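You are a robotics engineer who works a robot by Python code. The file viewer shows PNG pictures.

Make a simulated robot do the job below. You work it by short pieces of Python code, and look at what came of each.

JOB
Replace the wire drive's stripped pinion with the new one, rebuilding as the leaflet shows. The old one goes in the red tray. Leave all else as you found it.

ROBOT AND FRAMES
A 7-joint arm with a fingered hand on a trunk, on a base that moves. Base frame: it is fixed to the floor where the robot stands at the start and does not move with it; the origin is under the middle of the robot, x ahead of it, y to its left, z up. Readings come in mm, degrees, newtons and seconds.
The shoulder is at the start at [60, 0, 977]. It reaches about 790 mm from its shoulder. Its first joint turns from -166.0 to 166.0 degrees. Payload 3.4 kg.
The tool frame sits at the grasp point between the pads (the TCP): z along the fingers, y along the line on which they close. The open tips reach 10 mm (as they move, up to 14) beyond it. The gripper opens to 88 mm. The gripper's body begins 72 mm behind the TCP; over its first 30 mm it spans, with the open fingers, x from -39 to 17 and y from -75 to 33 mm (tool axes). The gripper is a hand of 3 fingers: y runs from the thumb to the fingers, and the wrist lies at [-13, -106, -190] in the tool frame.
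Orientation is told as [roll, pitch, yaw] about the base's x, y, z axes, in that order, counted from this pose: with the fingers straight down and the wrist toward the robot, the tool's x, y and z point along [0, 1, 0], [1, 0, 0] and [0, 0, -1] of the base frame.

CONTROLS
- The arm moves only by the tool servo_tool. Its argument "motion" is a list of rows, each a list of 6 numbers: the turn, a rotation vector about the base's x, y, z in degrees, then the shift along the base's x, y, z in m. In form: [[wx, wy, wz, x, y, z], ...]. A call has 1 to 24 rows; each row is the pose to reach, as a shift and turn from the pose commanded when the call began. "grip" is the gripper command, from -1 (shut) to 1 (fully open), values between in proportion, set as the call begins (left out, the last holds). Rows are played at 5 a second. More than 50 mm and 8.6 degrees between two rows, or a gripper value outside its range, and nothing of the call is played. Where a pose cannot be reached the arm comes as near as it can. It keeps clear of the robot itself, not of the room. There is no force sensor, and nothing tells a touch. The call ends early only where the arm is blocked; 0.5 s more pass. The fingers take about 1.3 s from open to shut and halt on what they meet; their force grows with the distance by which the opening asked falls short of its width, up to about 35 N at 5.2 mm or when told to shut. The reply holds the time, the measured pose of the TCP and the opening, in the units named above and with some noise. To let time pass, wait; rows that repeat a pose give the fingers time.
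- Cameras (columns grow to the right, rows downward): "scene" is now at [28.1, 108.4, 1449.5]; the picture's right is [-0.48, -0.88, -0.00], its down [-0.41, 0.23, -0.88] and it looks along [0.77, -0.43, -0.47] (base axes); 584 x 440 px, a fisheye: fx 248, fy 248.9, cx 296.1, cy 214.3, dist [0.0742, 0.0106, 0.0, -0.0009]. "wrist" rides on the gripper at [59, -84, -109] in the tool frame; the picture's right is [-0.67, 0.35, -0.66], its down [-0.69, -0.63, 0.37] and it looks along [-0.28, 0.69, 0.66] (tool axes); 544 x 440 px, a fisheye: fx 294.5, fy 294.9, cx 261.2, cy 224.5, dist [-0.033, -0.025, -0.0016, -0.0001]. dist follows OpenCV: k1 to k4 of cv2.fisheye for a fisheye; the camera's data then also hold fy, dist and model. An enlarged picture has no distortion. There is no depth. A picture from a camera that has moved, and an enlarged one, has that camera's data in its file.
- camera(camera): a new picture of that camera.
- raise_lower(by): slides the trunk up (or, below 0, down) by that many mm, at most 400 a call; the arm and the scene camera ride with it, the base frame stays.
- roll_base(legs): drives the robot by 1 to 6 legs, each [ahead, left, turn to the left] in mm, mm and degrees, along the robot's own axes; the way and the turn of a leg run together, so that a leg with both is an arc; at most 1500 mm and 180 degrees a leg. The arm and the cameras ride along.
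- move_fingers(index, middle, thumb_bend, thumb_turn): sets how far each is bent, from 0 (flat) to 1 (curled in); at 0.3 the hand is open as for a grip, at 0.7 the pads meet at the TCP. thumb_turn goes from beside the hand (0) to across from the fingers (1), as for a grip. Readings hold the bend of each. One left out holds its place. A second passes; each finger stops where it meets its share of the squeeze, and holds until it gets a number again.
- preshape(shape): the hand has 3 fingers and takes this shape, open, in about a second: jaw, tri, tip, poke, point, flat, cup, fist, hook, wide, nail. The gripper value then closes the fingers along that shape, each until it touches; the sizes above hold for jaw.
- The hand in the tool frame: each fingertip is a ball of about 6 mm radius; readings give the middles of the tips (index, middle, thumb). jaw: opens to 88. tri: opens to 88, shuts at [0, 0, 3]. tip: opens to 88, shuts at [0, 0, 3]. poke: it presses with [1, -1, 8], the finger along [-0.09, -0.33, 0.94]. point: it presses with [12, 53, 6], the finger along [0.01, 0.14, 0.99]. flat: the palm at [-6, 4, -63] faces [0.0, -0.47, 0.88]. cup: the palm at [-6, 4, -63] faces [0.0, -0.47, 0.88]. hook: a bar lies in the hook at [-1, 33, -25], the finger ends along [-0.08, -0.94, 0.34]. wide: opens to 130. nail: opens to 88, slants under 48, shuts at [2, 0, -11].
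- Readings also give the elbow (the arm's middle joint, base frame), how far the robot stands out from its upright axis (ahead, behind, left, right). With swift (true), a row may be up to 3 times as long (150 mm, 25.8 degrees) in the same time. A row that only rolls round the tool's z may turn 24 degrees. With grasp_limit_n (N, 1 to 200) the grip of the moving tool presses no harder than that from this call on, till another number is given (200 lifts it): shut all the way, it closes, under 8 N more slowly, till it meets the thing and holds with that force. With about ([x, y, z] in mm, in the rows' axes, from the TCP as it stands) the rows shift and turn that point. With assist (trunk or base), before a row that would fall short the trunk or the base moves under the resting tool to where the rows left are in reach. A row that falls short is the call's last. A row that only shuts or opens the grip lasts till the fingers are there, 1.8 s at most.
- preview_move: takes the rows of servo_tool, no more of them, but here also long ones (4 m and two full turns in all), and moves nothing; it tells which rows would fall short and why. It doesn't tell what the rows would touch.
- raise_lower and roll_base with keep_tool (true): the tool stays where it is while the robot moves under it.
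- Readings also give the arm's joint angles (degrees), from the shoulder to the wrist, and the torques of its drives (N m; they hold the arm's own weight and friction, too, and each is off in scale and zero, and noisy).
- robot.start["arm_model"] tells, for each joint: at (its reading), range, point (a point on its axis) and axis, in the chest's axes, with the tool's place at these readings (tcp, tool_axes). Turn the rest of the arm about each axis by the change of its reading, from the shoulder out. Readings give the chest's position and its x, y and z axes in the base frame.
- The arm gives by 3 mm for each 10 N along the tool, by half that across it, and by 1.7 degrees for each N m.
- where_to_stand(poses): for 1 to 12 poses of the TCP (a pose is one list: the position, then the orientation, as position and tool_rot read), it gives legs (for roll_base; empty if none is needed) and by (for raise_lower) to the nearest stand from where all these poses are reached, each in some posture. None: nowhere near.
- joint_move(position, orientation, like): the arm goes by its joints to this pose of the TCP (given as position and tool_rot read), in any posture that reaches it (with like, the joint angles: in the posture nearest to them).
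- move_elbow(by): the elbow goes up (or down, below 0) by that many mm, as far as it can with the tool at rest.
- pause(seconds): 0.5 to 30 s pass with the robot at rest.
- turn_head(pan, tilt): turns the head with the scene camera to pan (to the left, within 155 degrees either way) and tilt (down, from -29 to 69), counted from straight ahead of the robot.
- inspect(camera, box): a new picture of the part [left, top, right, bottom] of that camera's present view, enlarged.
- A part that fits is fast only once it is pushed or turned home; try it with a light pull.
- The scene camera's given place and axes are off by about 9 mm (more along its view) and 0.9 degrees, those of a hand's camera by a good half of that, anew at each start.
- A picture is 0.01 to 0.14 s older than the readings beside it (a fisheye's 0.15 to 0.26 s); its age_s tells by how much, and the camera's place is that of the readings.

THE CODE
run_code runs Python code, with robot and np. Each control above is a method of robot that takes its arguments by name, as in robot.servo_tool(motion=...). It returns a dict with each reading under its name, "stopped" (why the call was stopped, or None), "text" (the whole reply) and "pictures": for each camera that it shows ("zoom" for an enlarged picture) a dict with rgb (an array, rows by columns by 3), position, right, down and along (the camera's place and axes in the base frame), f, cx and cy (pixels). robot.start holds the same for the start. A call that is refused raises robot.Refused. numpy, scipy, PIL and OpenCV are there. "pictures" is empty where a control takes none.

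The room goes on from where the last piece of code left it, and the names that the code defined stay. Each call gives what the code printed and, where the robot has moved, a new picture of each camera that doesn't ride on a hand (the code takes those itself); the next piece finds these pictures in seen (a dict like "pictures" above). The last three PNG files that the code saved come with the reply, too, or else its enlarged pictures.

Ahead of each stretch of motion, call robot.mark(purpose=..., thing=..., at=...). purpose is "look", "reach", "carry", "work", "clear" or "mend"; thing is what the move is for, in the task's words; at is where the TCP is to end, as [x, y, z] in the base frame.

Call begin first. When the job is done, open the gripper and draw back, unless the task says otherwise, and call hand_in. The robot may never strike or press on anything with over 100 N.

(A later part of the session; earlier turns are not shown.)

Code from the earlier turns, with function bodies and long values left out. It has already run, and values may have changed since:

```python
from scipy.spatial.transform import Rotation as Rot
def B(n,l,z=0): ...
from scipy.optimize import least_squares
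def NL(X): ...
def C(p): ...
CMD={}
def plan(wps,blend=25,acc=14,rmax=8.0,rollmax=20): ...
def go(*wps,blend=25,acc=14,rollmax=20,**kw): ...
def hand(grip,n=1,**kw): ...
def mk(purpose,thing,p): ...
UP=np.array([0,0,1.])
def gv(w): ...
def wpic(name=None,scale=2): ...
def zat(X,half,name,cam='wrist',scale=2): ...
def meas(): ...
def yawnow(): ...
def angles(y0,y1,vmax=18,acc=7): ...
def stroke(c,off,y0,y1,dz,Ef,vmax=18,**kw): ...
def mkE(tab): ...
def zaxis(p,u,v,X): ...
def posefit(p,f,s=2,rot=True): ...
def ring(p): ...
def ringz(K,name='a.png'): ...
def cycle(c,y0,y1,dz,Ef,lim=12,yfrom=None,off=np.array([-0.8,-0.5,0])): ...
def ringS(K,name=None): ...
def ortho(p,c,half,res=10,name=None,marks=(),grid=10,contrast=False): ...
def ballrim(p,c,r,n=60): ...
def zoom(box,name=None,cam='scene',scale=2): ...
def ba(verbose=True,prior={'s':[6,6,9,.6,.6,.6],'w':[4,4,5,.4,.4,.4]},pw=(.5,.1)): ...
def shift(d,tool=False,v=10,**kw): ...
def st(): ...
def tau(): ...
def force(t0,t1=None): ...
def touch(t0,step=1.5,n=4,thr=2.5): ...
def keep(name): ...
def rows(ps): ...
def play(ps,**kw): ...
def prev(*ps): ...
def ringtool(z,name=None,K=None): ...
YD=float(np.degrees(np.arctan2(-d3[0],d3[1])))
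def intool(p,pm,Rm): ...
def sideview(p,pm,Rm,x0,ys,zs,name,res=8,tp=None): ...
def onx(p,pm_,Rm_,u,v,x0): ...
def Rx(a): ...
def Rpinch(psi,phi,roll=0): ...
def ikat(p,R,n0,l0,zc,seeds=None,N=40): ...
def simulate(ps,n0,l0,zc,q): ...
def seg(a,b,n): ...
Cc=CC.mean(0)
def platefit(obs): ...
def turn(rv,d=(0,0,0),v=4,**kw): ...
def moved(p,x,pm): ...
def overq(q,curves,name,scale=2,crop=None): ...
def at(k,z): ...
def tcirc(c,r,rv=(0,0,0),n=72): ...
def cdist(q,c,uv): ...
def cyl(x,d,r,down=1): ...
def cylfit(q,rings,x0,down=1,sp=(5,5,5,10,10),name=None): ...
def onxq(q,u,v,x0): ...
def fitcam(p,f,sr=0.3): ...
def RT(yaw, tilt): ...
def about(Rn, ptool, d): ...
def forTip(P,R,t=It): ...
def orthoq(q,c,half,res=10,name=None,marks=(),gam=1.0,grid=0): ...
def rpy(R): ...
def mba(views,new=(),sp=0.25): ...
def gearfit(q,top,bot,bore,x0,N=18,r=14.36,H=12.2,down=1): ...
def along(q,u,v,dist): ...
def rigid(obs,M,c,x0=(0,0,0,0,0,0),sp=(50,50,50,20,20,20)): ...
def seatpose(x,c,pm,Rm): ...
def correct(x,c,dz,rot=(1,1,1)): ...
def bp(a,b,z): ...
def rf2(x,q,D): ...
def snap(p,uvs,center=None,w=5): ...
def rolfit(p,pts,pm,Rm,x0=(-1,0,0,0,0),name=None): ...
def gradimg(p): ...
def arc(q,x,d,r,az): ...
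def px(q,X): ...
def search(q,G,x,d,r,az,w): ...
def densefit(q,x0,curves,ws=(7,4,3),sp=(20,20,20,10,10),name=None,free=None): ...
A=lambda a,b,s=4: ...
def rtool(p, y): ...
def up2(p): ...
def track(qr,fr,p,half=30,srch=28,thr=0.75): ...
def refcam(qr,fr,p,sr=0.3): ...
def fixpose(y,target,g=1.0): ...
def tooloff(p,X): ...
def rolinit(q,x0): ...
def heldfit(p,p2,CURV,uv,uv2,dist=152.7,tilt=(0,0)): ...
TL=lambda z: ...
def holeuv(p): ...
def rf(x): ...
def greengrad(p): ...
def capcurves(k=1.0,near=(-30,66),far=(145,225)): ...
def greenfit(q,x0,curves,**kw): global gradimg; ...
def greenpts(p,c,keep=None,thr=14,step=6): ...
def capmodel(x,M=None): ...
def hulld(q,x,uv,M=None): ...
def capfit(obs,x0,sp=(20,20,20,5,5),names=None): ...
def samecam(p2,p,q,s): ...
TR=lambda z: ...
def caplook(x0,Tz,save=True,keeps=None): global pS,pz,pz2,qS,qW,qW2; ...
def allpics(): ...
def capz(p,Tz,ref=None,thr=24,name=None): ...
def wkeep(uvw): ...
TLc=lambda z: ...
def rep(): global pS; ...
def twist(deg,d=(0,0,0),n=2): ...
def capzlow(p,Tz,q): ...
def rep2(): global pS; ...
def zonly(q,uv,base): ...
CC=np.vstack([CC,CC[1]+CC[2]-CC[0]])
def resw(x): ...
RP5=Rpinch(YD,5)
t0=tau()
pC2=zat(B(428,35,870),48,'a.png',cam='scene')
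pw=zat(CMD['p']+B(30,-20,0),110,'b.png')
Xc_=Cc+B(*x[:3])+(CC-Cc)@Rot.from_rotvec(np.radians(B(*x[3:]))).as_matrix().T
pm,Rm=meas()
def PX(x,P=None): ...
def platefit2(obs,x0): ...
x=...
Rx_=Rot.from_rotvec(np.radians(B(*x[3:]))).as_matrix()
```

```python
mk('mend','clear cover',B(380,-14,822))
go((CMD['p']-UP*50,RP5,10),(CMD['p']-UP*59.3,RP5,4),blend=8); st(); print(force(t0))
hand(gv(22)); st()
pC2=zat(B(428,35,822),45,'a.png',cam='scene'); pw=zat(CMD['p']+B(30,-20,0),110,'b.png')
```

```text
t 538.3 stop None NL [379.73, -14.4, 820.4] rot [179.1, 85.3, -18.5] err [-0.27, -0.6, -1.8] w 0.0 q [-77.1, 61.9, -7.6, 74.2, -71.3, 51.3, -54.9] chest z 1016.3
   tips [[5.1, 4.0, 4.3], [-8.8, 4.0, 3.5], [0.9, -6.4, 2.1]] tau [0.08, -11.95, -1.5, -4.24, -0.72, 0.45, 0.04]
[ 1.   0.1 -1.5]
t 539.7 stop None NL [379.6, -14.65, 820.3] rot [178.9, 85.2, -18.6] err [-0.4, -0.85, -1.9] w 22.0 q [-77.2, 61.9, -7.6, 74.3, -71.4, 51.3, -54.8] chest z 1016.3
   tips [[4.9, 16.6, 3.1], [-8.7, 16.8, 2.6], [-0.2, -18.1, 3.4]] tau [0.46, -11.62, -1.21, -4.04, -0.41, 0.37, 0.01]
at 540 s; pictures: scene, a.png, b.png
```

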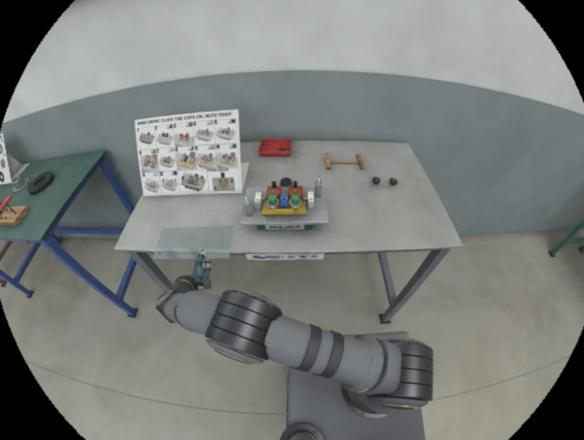

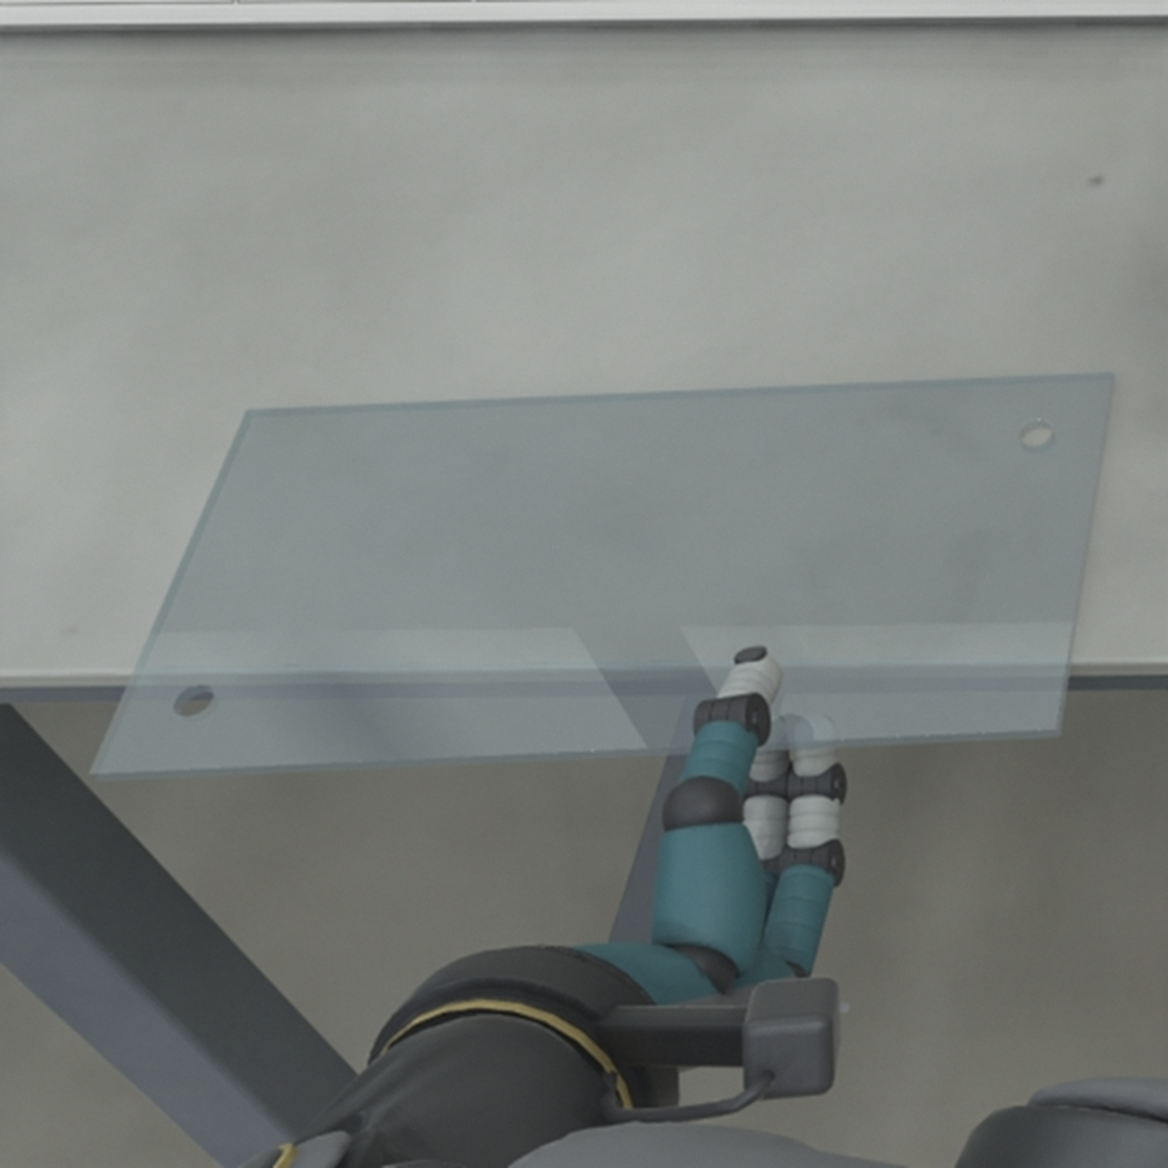

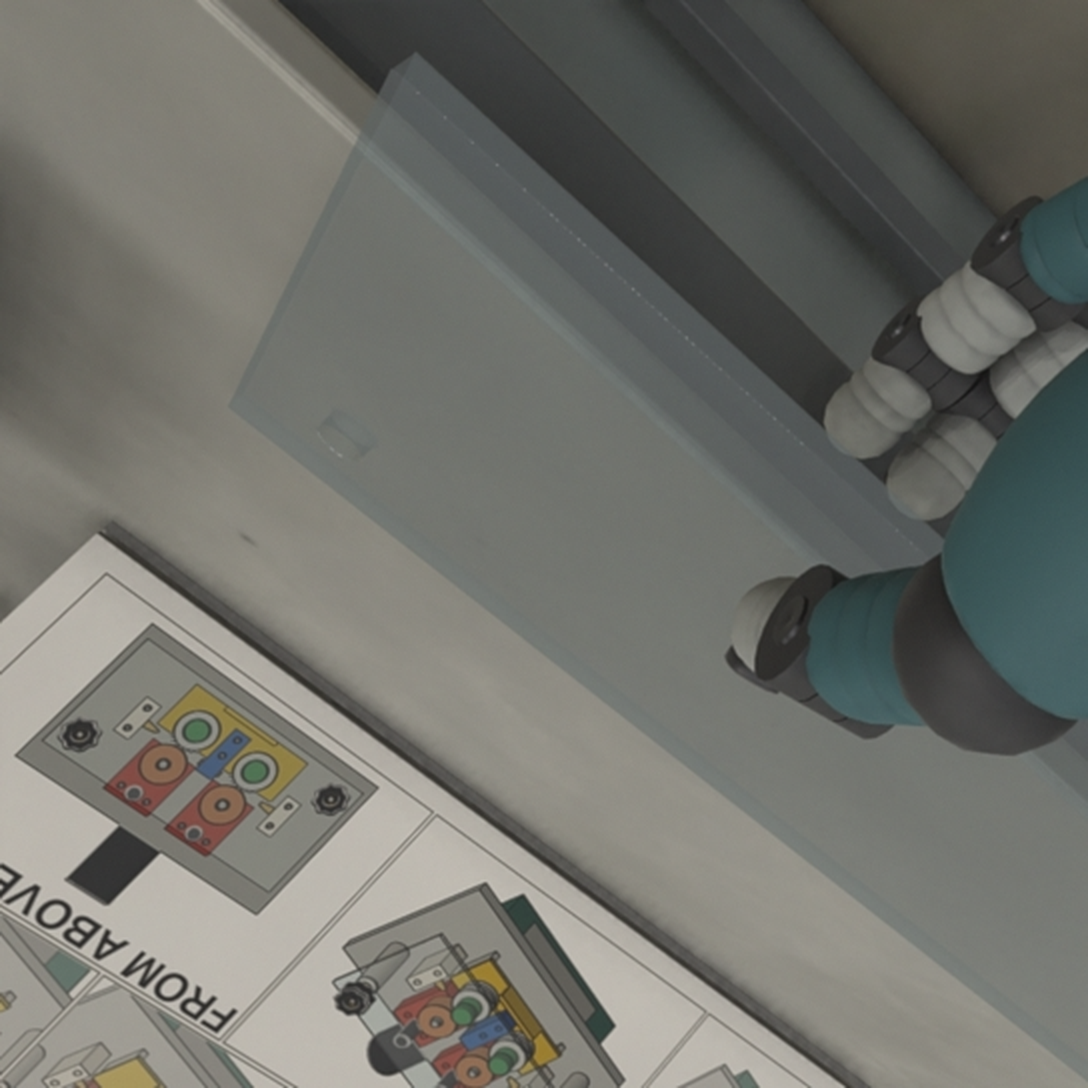

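```python
pm,Rm=meas(); qw=C(pw)
x=platefit2([(C(pC2),{0:(90,773),1:(1061,731),2:(246,410),3:(1114,373)}),(qw,{1:(391,71),3:(230,404)})],(-110,295,-115.5,0,0,2))
tcp_=np.array(pw['position'])-Rm@np.array([59,-84,-109.])
Rx_=Rot.from_rotvec(np.radians(B(*x[3:]))).as_matrix(); print('tcp on plate',NL(Cc+Rx_.T@(tcp_-Cc-B(*x[:3]))),'COM',NL(Cc))
GP=B(486.2,NL(Cc)[1]-1.0,936.5)
Tp=PX(x,GP[None])[0]; d=Tp-tcp_; d[2]=0.0; print(NL(Tp),NL(d))
RPc=Rpinch(YD+x[5],5.5)
prev((CMD['p']+d,RPc),(CMD['p']+d+UP*60,RPc))
```

```text
shift [-111.3  294.9 -114.1] rot(n,l,z) [0.11, 0.3, 2.31] res [0.0, -0.2, -2.2, -1.0, 1.4, -0.8, 0.7, 1.0, -0.7, -1.8, 1.6, 2.7]
tcp on plate [ 488.  -308.2  934.4] COM [ 539.1 -257.5  938.7]
[375.   34.2 822.7] [-3.8 49.6  0. ]
every row is in reach
at 540 s; pictures: scene
```

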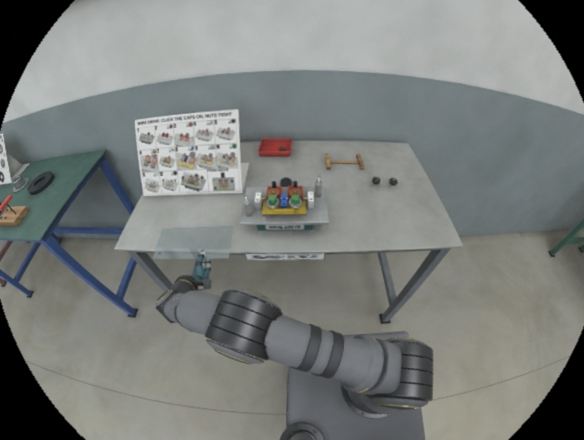

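```python
mk('mend','clear cover',Tp)
go((CMD['p']+d+UP*0.3,RPc,16)); st()
t0=tau(); hand(-1); st(); print(force(t0))
mk('carry','clear cover',GP)
shift((0,0,22),v=5); st(); print(force(t0))
pC2=zat(B(428,35,840),45,'a.png',cam='scene'); pw=zat(CMD['p']+B(30,-50,0),120,'b.png')
```

```text
t 541.2 stop None NL [375.32, 34.6, 823.1] rot [176.2, 84.3, -19.0] err [-0.87, -1.16, 0.6] w 22.0 q [-76.6, 70.6, -4.8, 56.8, -68.5, 55.5, -64.2] chest z 1016.3
   tips [[4.9, 16.6, 3.1], [-8.7, 16.8, 2.6], [-0.2, -18.1, 3.4]] tau [0.2, -13.11, -1.14, -4.17, -0.57, 0.22, 0.06]
t 542.7 stop None NL [374.81, 34.53, 823.2] rot [176.0, 84.5, -19.2] err [-1.37, -1.22, 0.7] w 0.0 q [-76.7, 70.4, -4.8, 57.2, -68.5, 55.4, -64.1] chest z 1016.3
   tips [[5.4, 5.3, 2.9], [-9.2, 4.8, 3.5], [1.1, -4.6, 1.7]] tau [0.59, -13.67, -1.04, -4.76, -0.7, 0.44, -0.04]
[ 0.   0.2 -1.3]
t 544.3 stop None NL [375.22, 33.93, 843.9] rot [176.3, 84.6, -19.1] err [-0.96, -1.82, -0.6] w 0.0 q [-76.4, 67.1, -4.5, 58.9, -67.9, 55.9, -65.9] chest z 1016.3
   tips [[5.4, 5.3, 2.9], [-9.2, 4.8, 3.5], [1.2, -4.7, 1.9]] tau [0.48, -13.73, -1.1, -5.29, -0.74, 0.54, -0.04]
[ 0.4  0.4 -2. ]
at 544 s; pictures: scene, a.png, b.png
```

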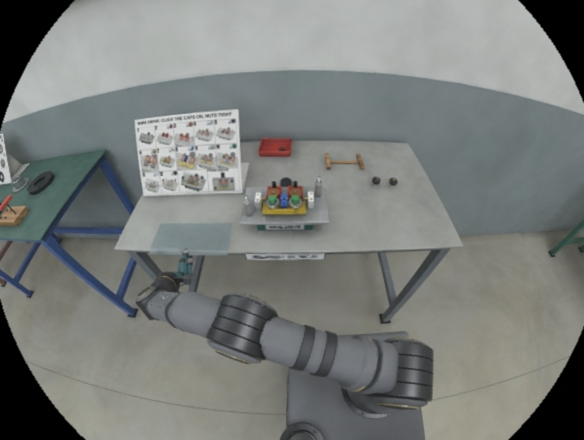

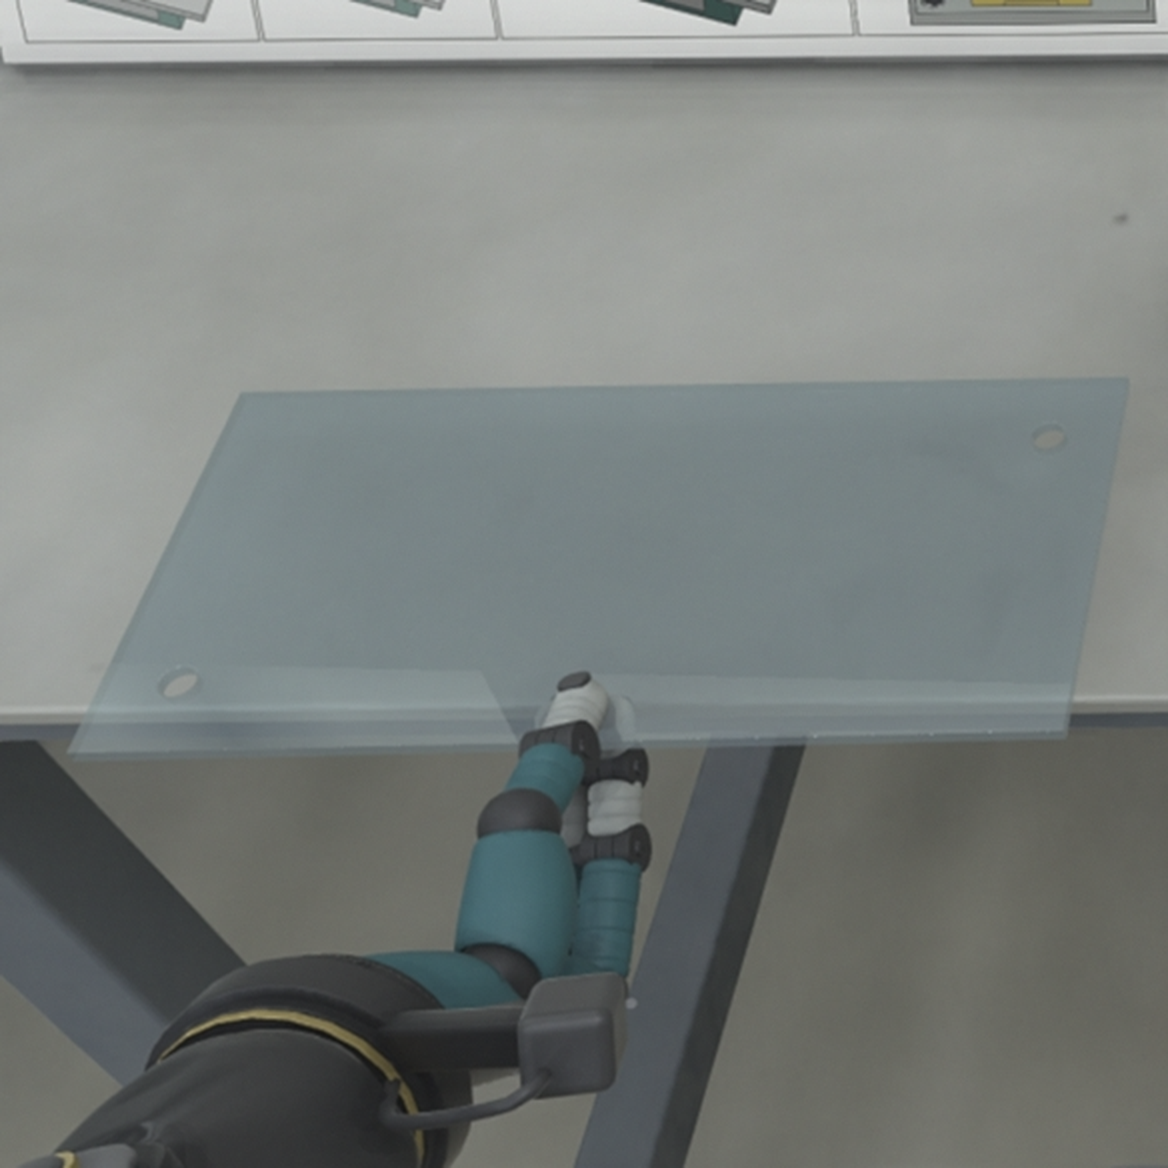

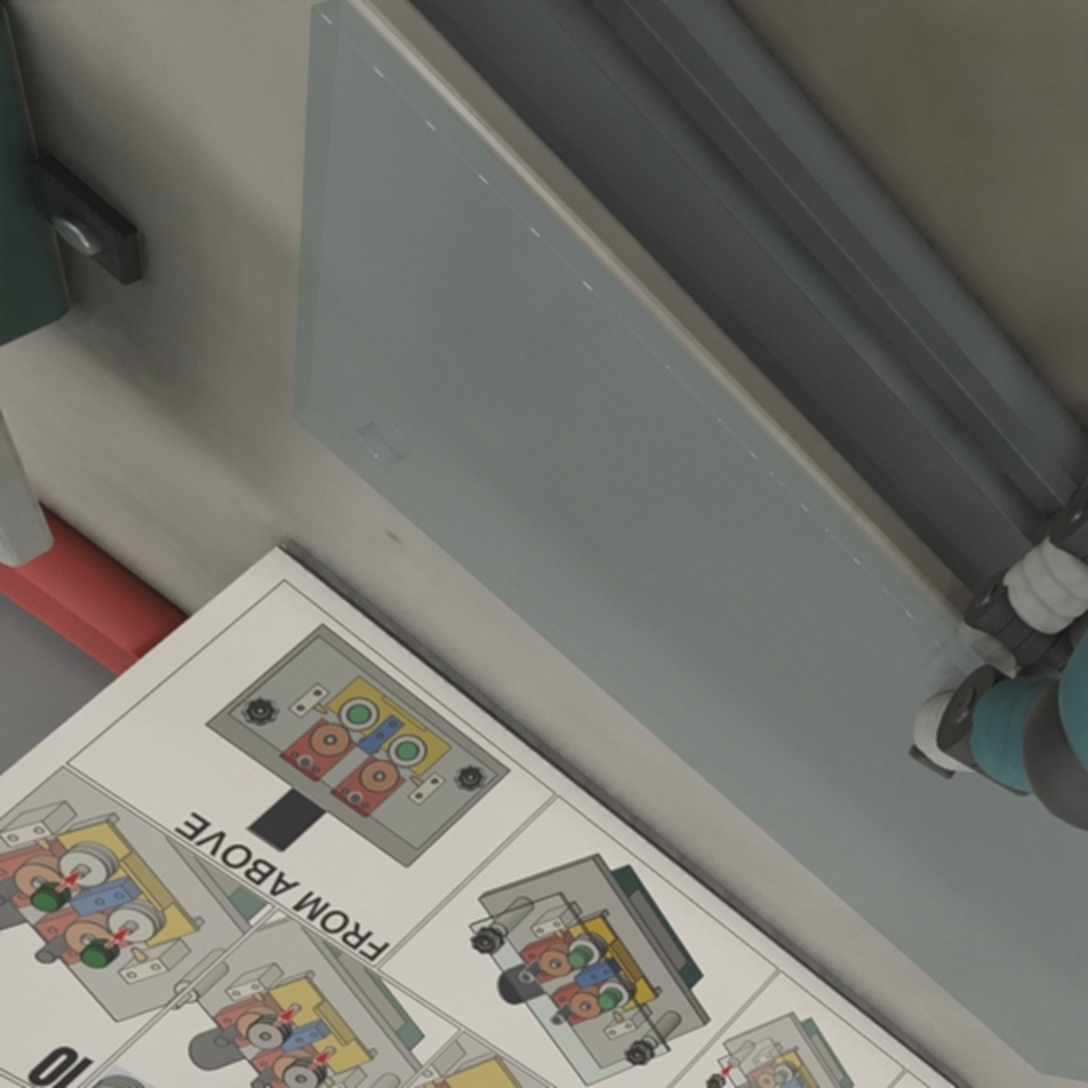

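```python
pm,Rm=meas(); qw=C(pw)
x=platefit2([(C(pC2),{0:(68,752),1:(1067,733),2:(241,393),3:(1129,378)}),(qw,{1:(313,6),3:(293,416)})],(-110,295,-93,0,0,2))
tcp_=np.array(pw['position'])-Rm@np.array([59,-84,-109.])
Rx_=Rot.from_rotvec(np.radians(B(*x[3:]))).as_matrix(); GPn=Cc+Rx_.T@(tcp_-Cc-B(*x[:3])); print('tcp on plate',NL(GPn))
Rs=Rx_.T@CMD['R']; print(rpy(Rs), NL(Rs[:,2]*57.3),NL(Rs[:,0]*57.3))
hov=GPn+UP*(958.8-934.7+22)
W=[(CMD['p']+UP*70+B(0,0,0),CMD['R'],22),(B(385,-30,990),Rs,28),(B(455,-235,990),Rs,30),(hov+UP*4,Rs,14),(hov,Rs,8)]
ps=plan(W,blend=45,acc=8); print(len(ps)); prev(*ps[:24])
for p,R in ps:
    Pn=np.array([NL(p+R@Rs.T@(c-GPn)) for c in CC]); print(NL(p).round(0),'plate l',Pn[:,1].min().round(0),Pn[:,1].max().round(0),'n',Pn[:,0].max().round(0),'z',(Pn[:,2].min()-4).round(0))
```

```text
shift [-110.9  295.   -92.9] rot(n,l,z) [1.43, 1.37, 1.72] res [1.2, -0.4, -3.9, -3.1, 1.5, -1.5, -1.3, -1.3, -0.0, -3.9, 2.7, 2.7]
tcp on plate [ 487.  -260.3  935.3]
[167.7  83.  -29.3] [56.9  1.4  6.8] [  1.2 -57.3   1.5]
20
every row is in reach
[376.  36. 851.] plate l -91.0 170.0 n 495.0 z 845.0
[376.  36. 866.] plate l -91.0 170.0 n 495.0 z 859.0
[376.  36. 886.] plate l -91.0 170.0 n 495.0 z 880.0
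[377.  32. 907.] plate l -94.0 167.0 n 496.0 z 900.0
[378.  23. 927.] plate l -103.0 157.0 n 496.0 z 921.0
[380.   7. 948.] plate l -119.0 140.0 n 498.0 z 944.0
[383. -11. 967.] plate l -137.0 121.0 n 499.0 z 965.0
[387. -32. 981.] plate l -158.0 100.0 n 503.0 z 980.0
[394. -56. 989.] plate l -182.0 76.0 n 509.0 z 988.0
[403. -83. 990.] plate l -209.0 49.0 n 518.0 z 989.0
[ 413. -111.  990.] plate l -237.0 21.0 n 528.0 z 989.0
[ 422. -138.  990.] plate l -264.0 -7.0 n 537.0 z 989.0
[ 431. -166.  990.] plate l -292.0 -34.0 n 547.0 z 989.0
[ 441. -193.  990.] plate l -319.0 -62.0 n 556.0 z 989.0
[ 449. -218.  990.] plate l -344.0 -86.0 n 564.0 z 989.0
[ 457. -233.  989.] plate l -359.0 -101.0 n 572.0 z 989.0
[ 466. -243.  988.] plate l -369.0 -111.0 n 581.0 z 988.0
[ 476. -251.  987.] plate l -378.0 -120.0 n 591.0 z 986.0
[ 486. -259.  986.] plate l -385.0 -128.0 n 601.0 z 985.0
[ 487. -260.  981.] plate l -386.0 -129.0 n 602.0 z 981.0
at 544 s; pictures: scene
```

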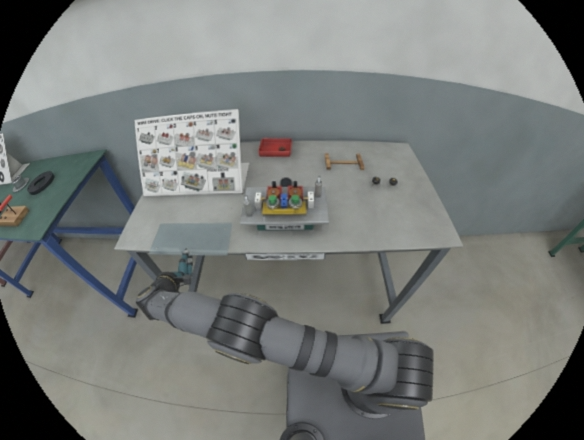

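```python
W=[(B(377,34,965),CMD['R'],24),(B(390,-40,996),Rs,28),(B(455,-235,996),Rs,30),(hov+UP*5,Rs,14),(hov,Rs,8)]
ps=plan(W,blend=40,acc=8); print(len(ps)); prev(*ps[:24])
mk('carry','clear cover',GPn)
play(ps); st()
pS=zat(B(535,-258,950),46,'a.png',cam='scene'); pw=zat(B(560,-330,950),120,'b.png')
```

```text
21
every row is in reach
t 548.9 stop None NL [487.33, -260.77, 981.3] rot [166.8, 83.2, -30.0] err [0.33, -0.52, -0.07] w 0.0 q [-58.8, 14.2, -19.6, 122.1, -100.9, 30.4, -52.7] chest z 1016.2
   tips [[5.4, 5.3, 2.9], [-9.2, 4.8, 3.5], [1.2, -4.7, 1.9]] tau [0.69, -6.57, -0.76, -5.23, -0.52, 0.62, 0.05]
at 549 s; pictures: scene, a.png, b.png
```

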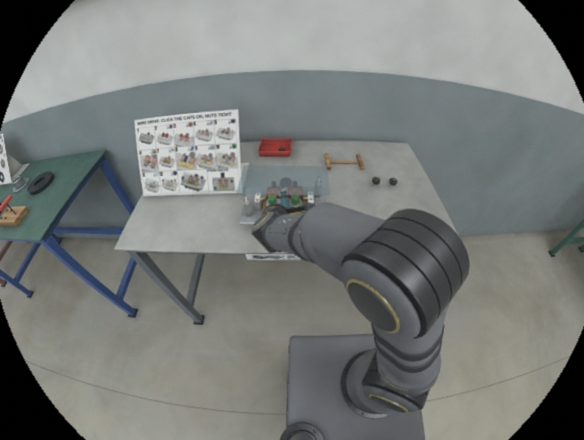

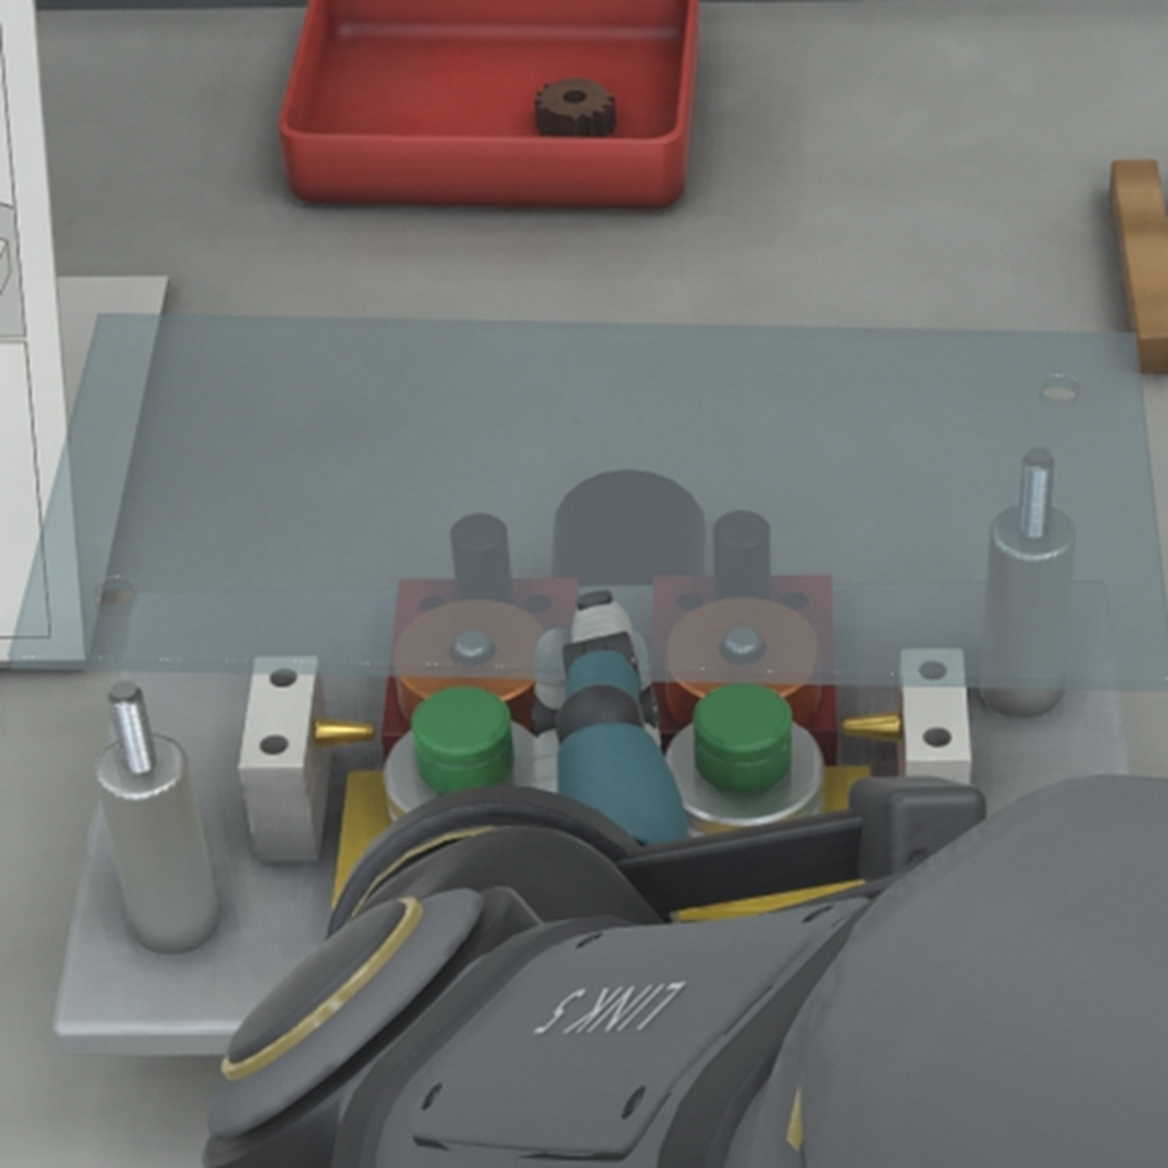

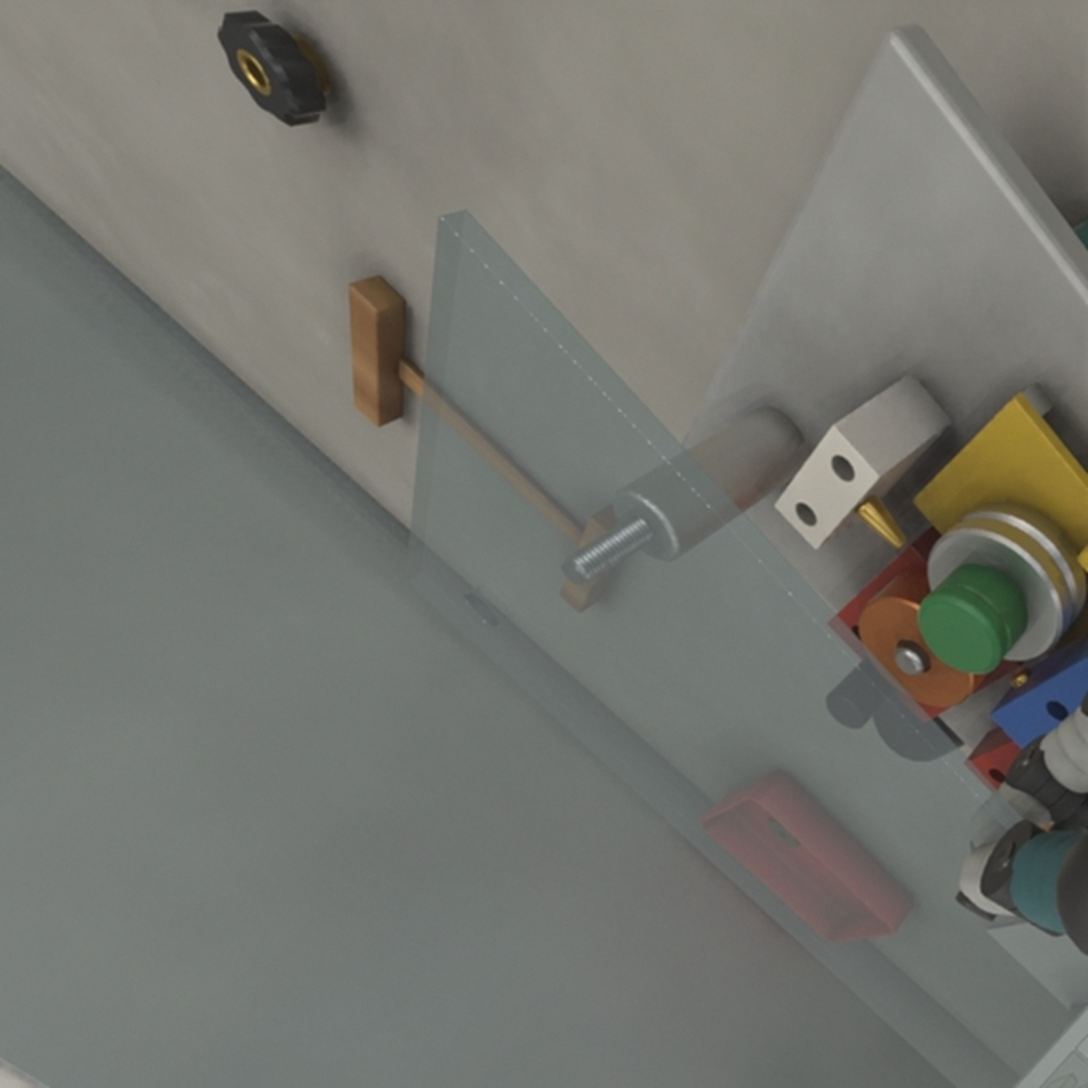

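```python
pS=zat(B(535,-258,960),50,'a.png',cam='scene')
pw2=zat(B(575,-360,965),55,'c.png')
pwf=wpic('b.png')
print(px(C(pwf),np.array([at('s1',958.8),at('s1',983),CC[0]+UP*46,CC[2]+UP*46])))
```

```text
[[700.2 689.3]
 [679.3 743.5]
 [749.7 768.8]
 [537.1 749.3]]
at 549 s; pictures: a.png, c.png, b.png
```

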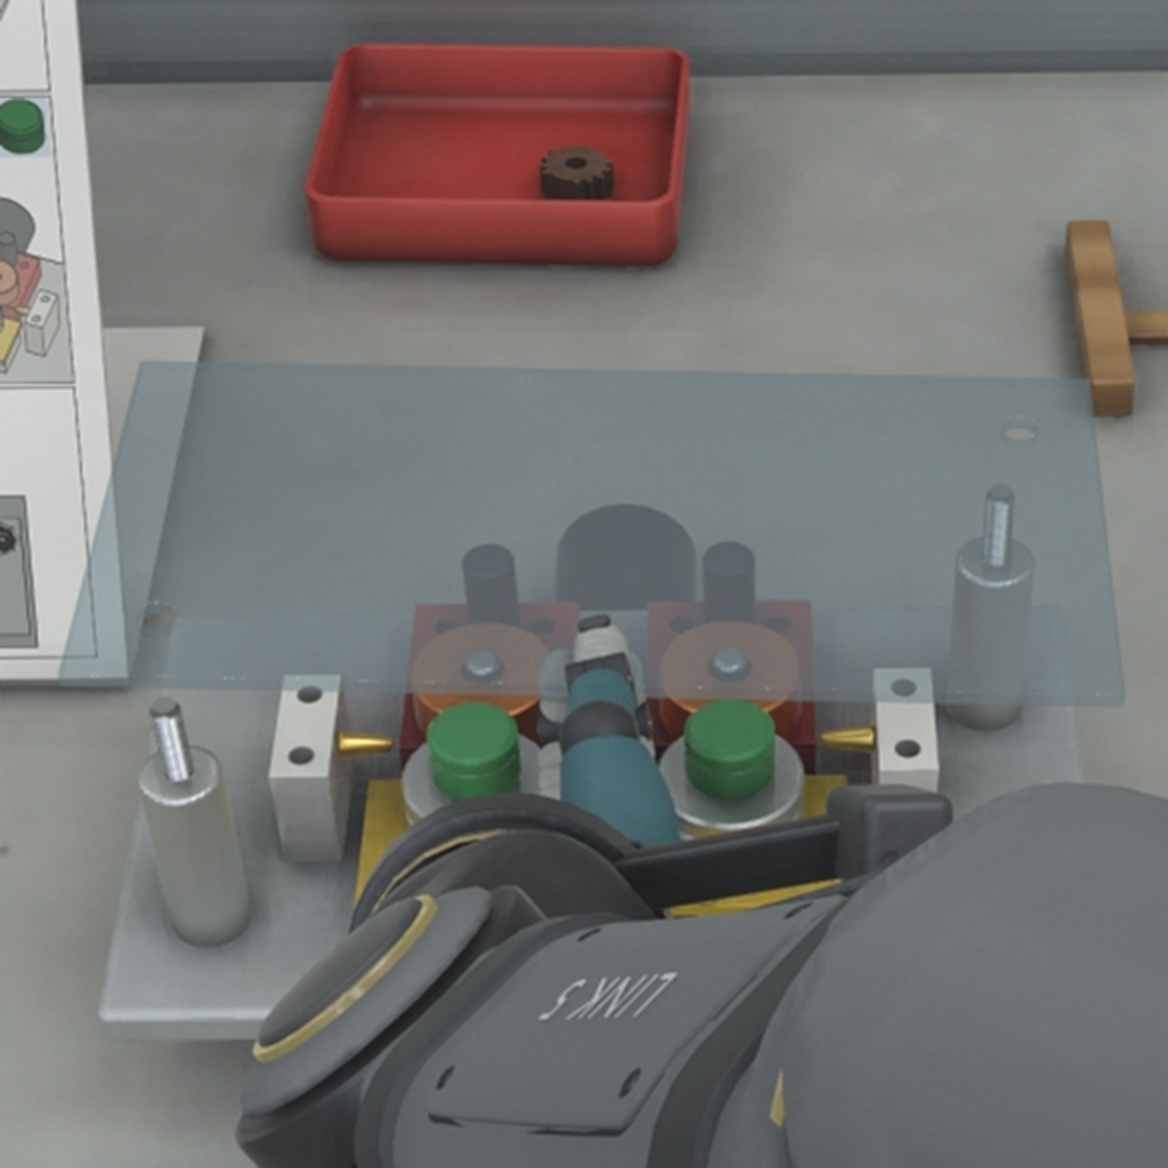

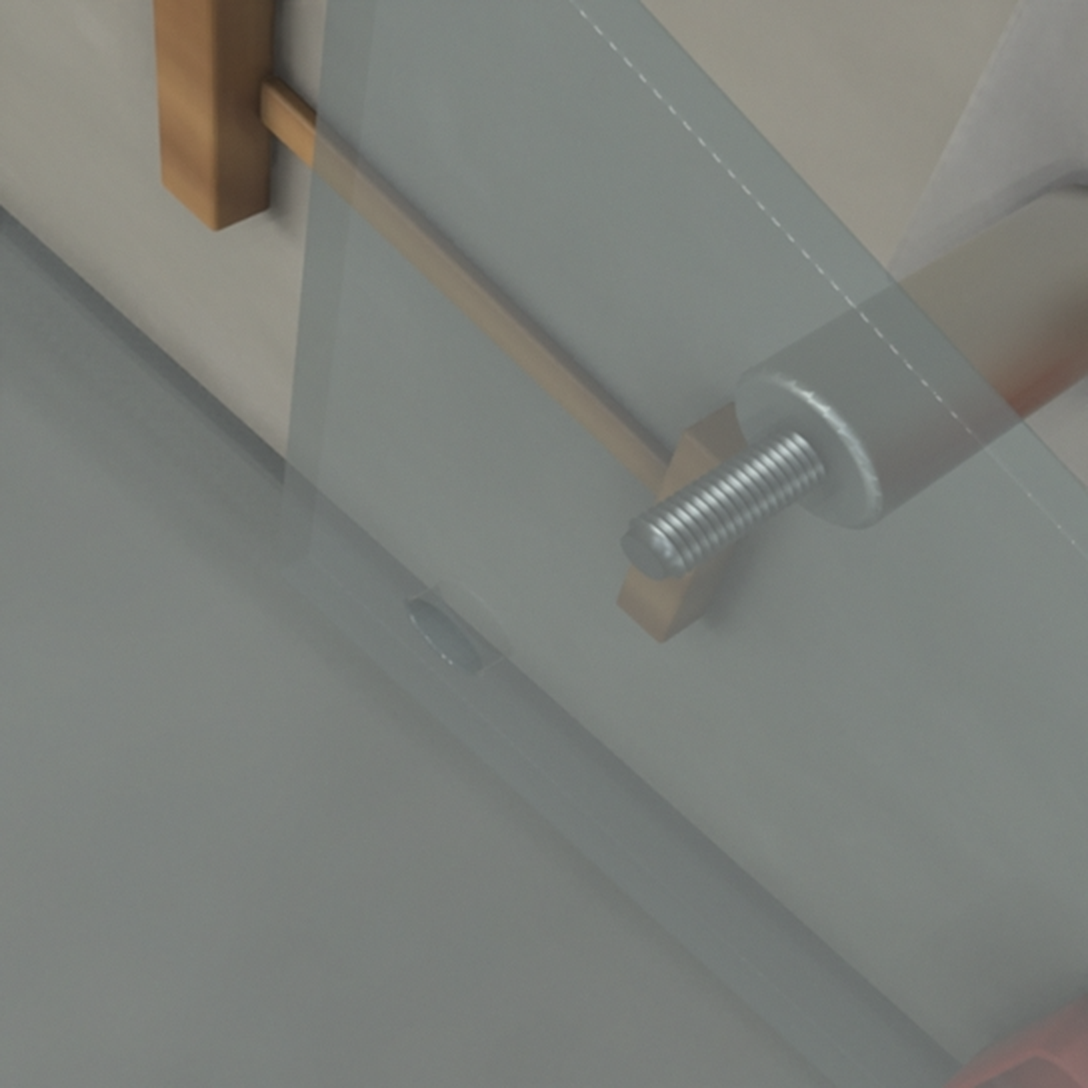

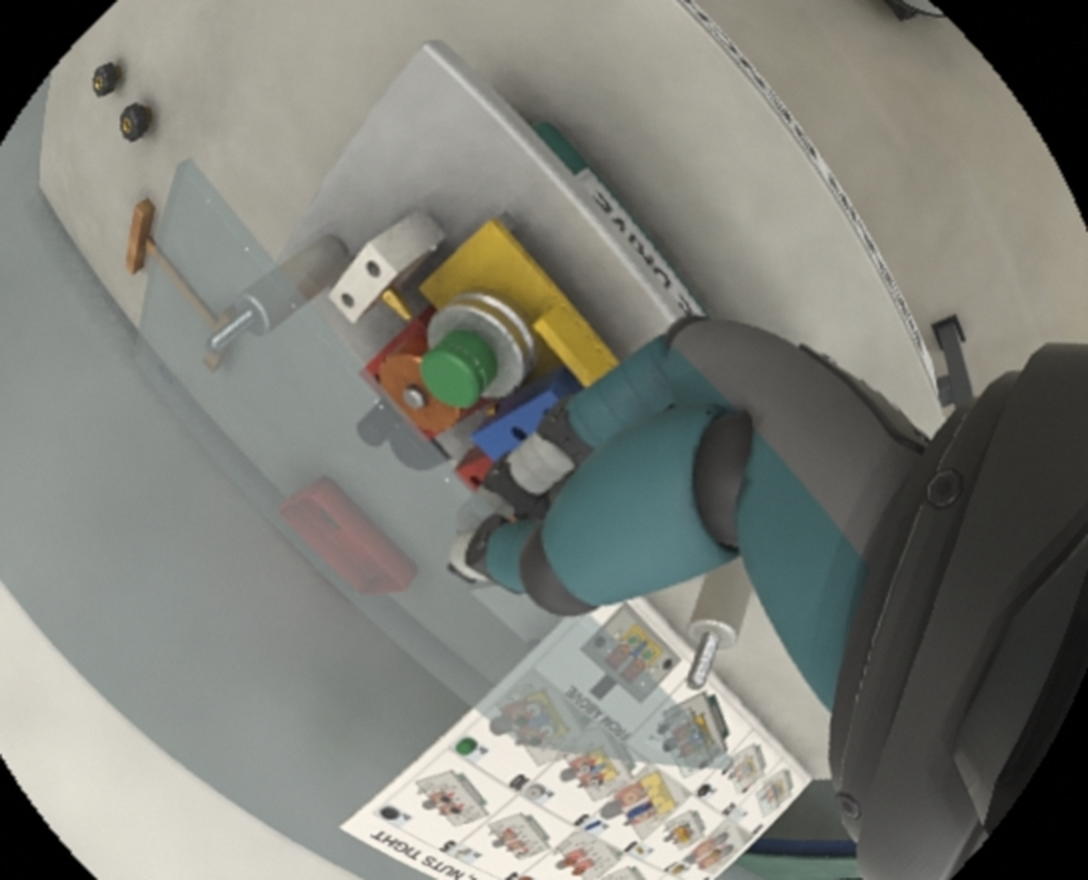

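```python
pw3=zat(B(505,-150,972),45,'c.png')
pS1=zat(B(498,-150,972),13,'a.png',cam='scene'); pS2=zat(B(581,-365,972),13,'b.png',cam='scene')
```

```text
at 549 s; pictures: c.png, a.png, b.png
```

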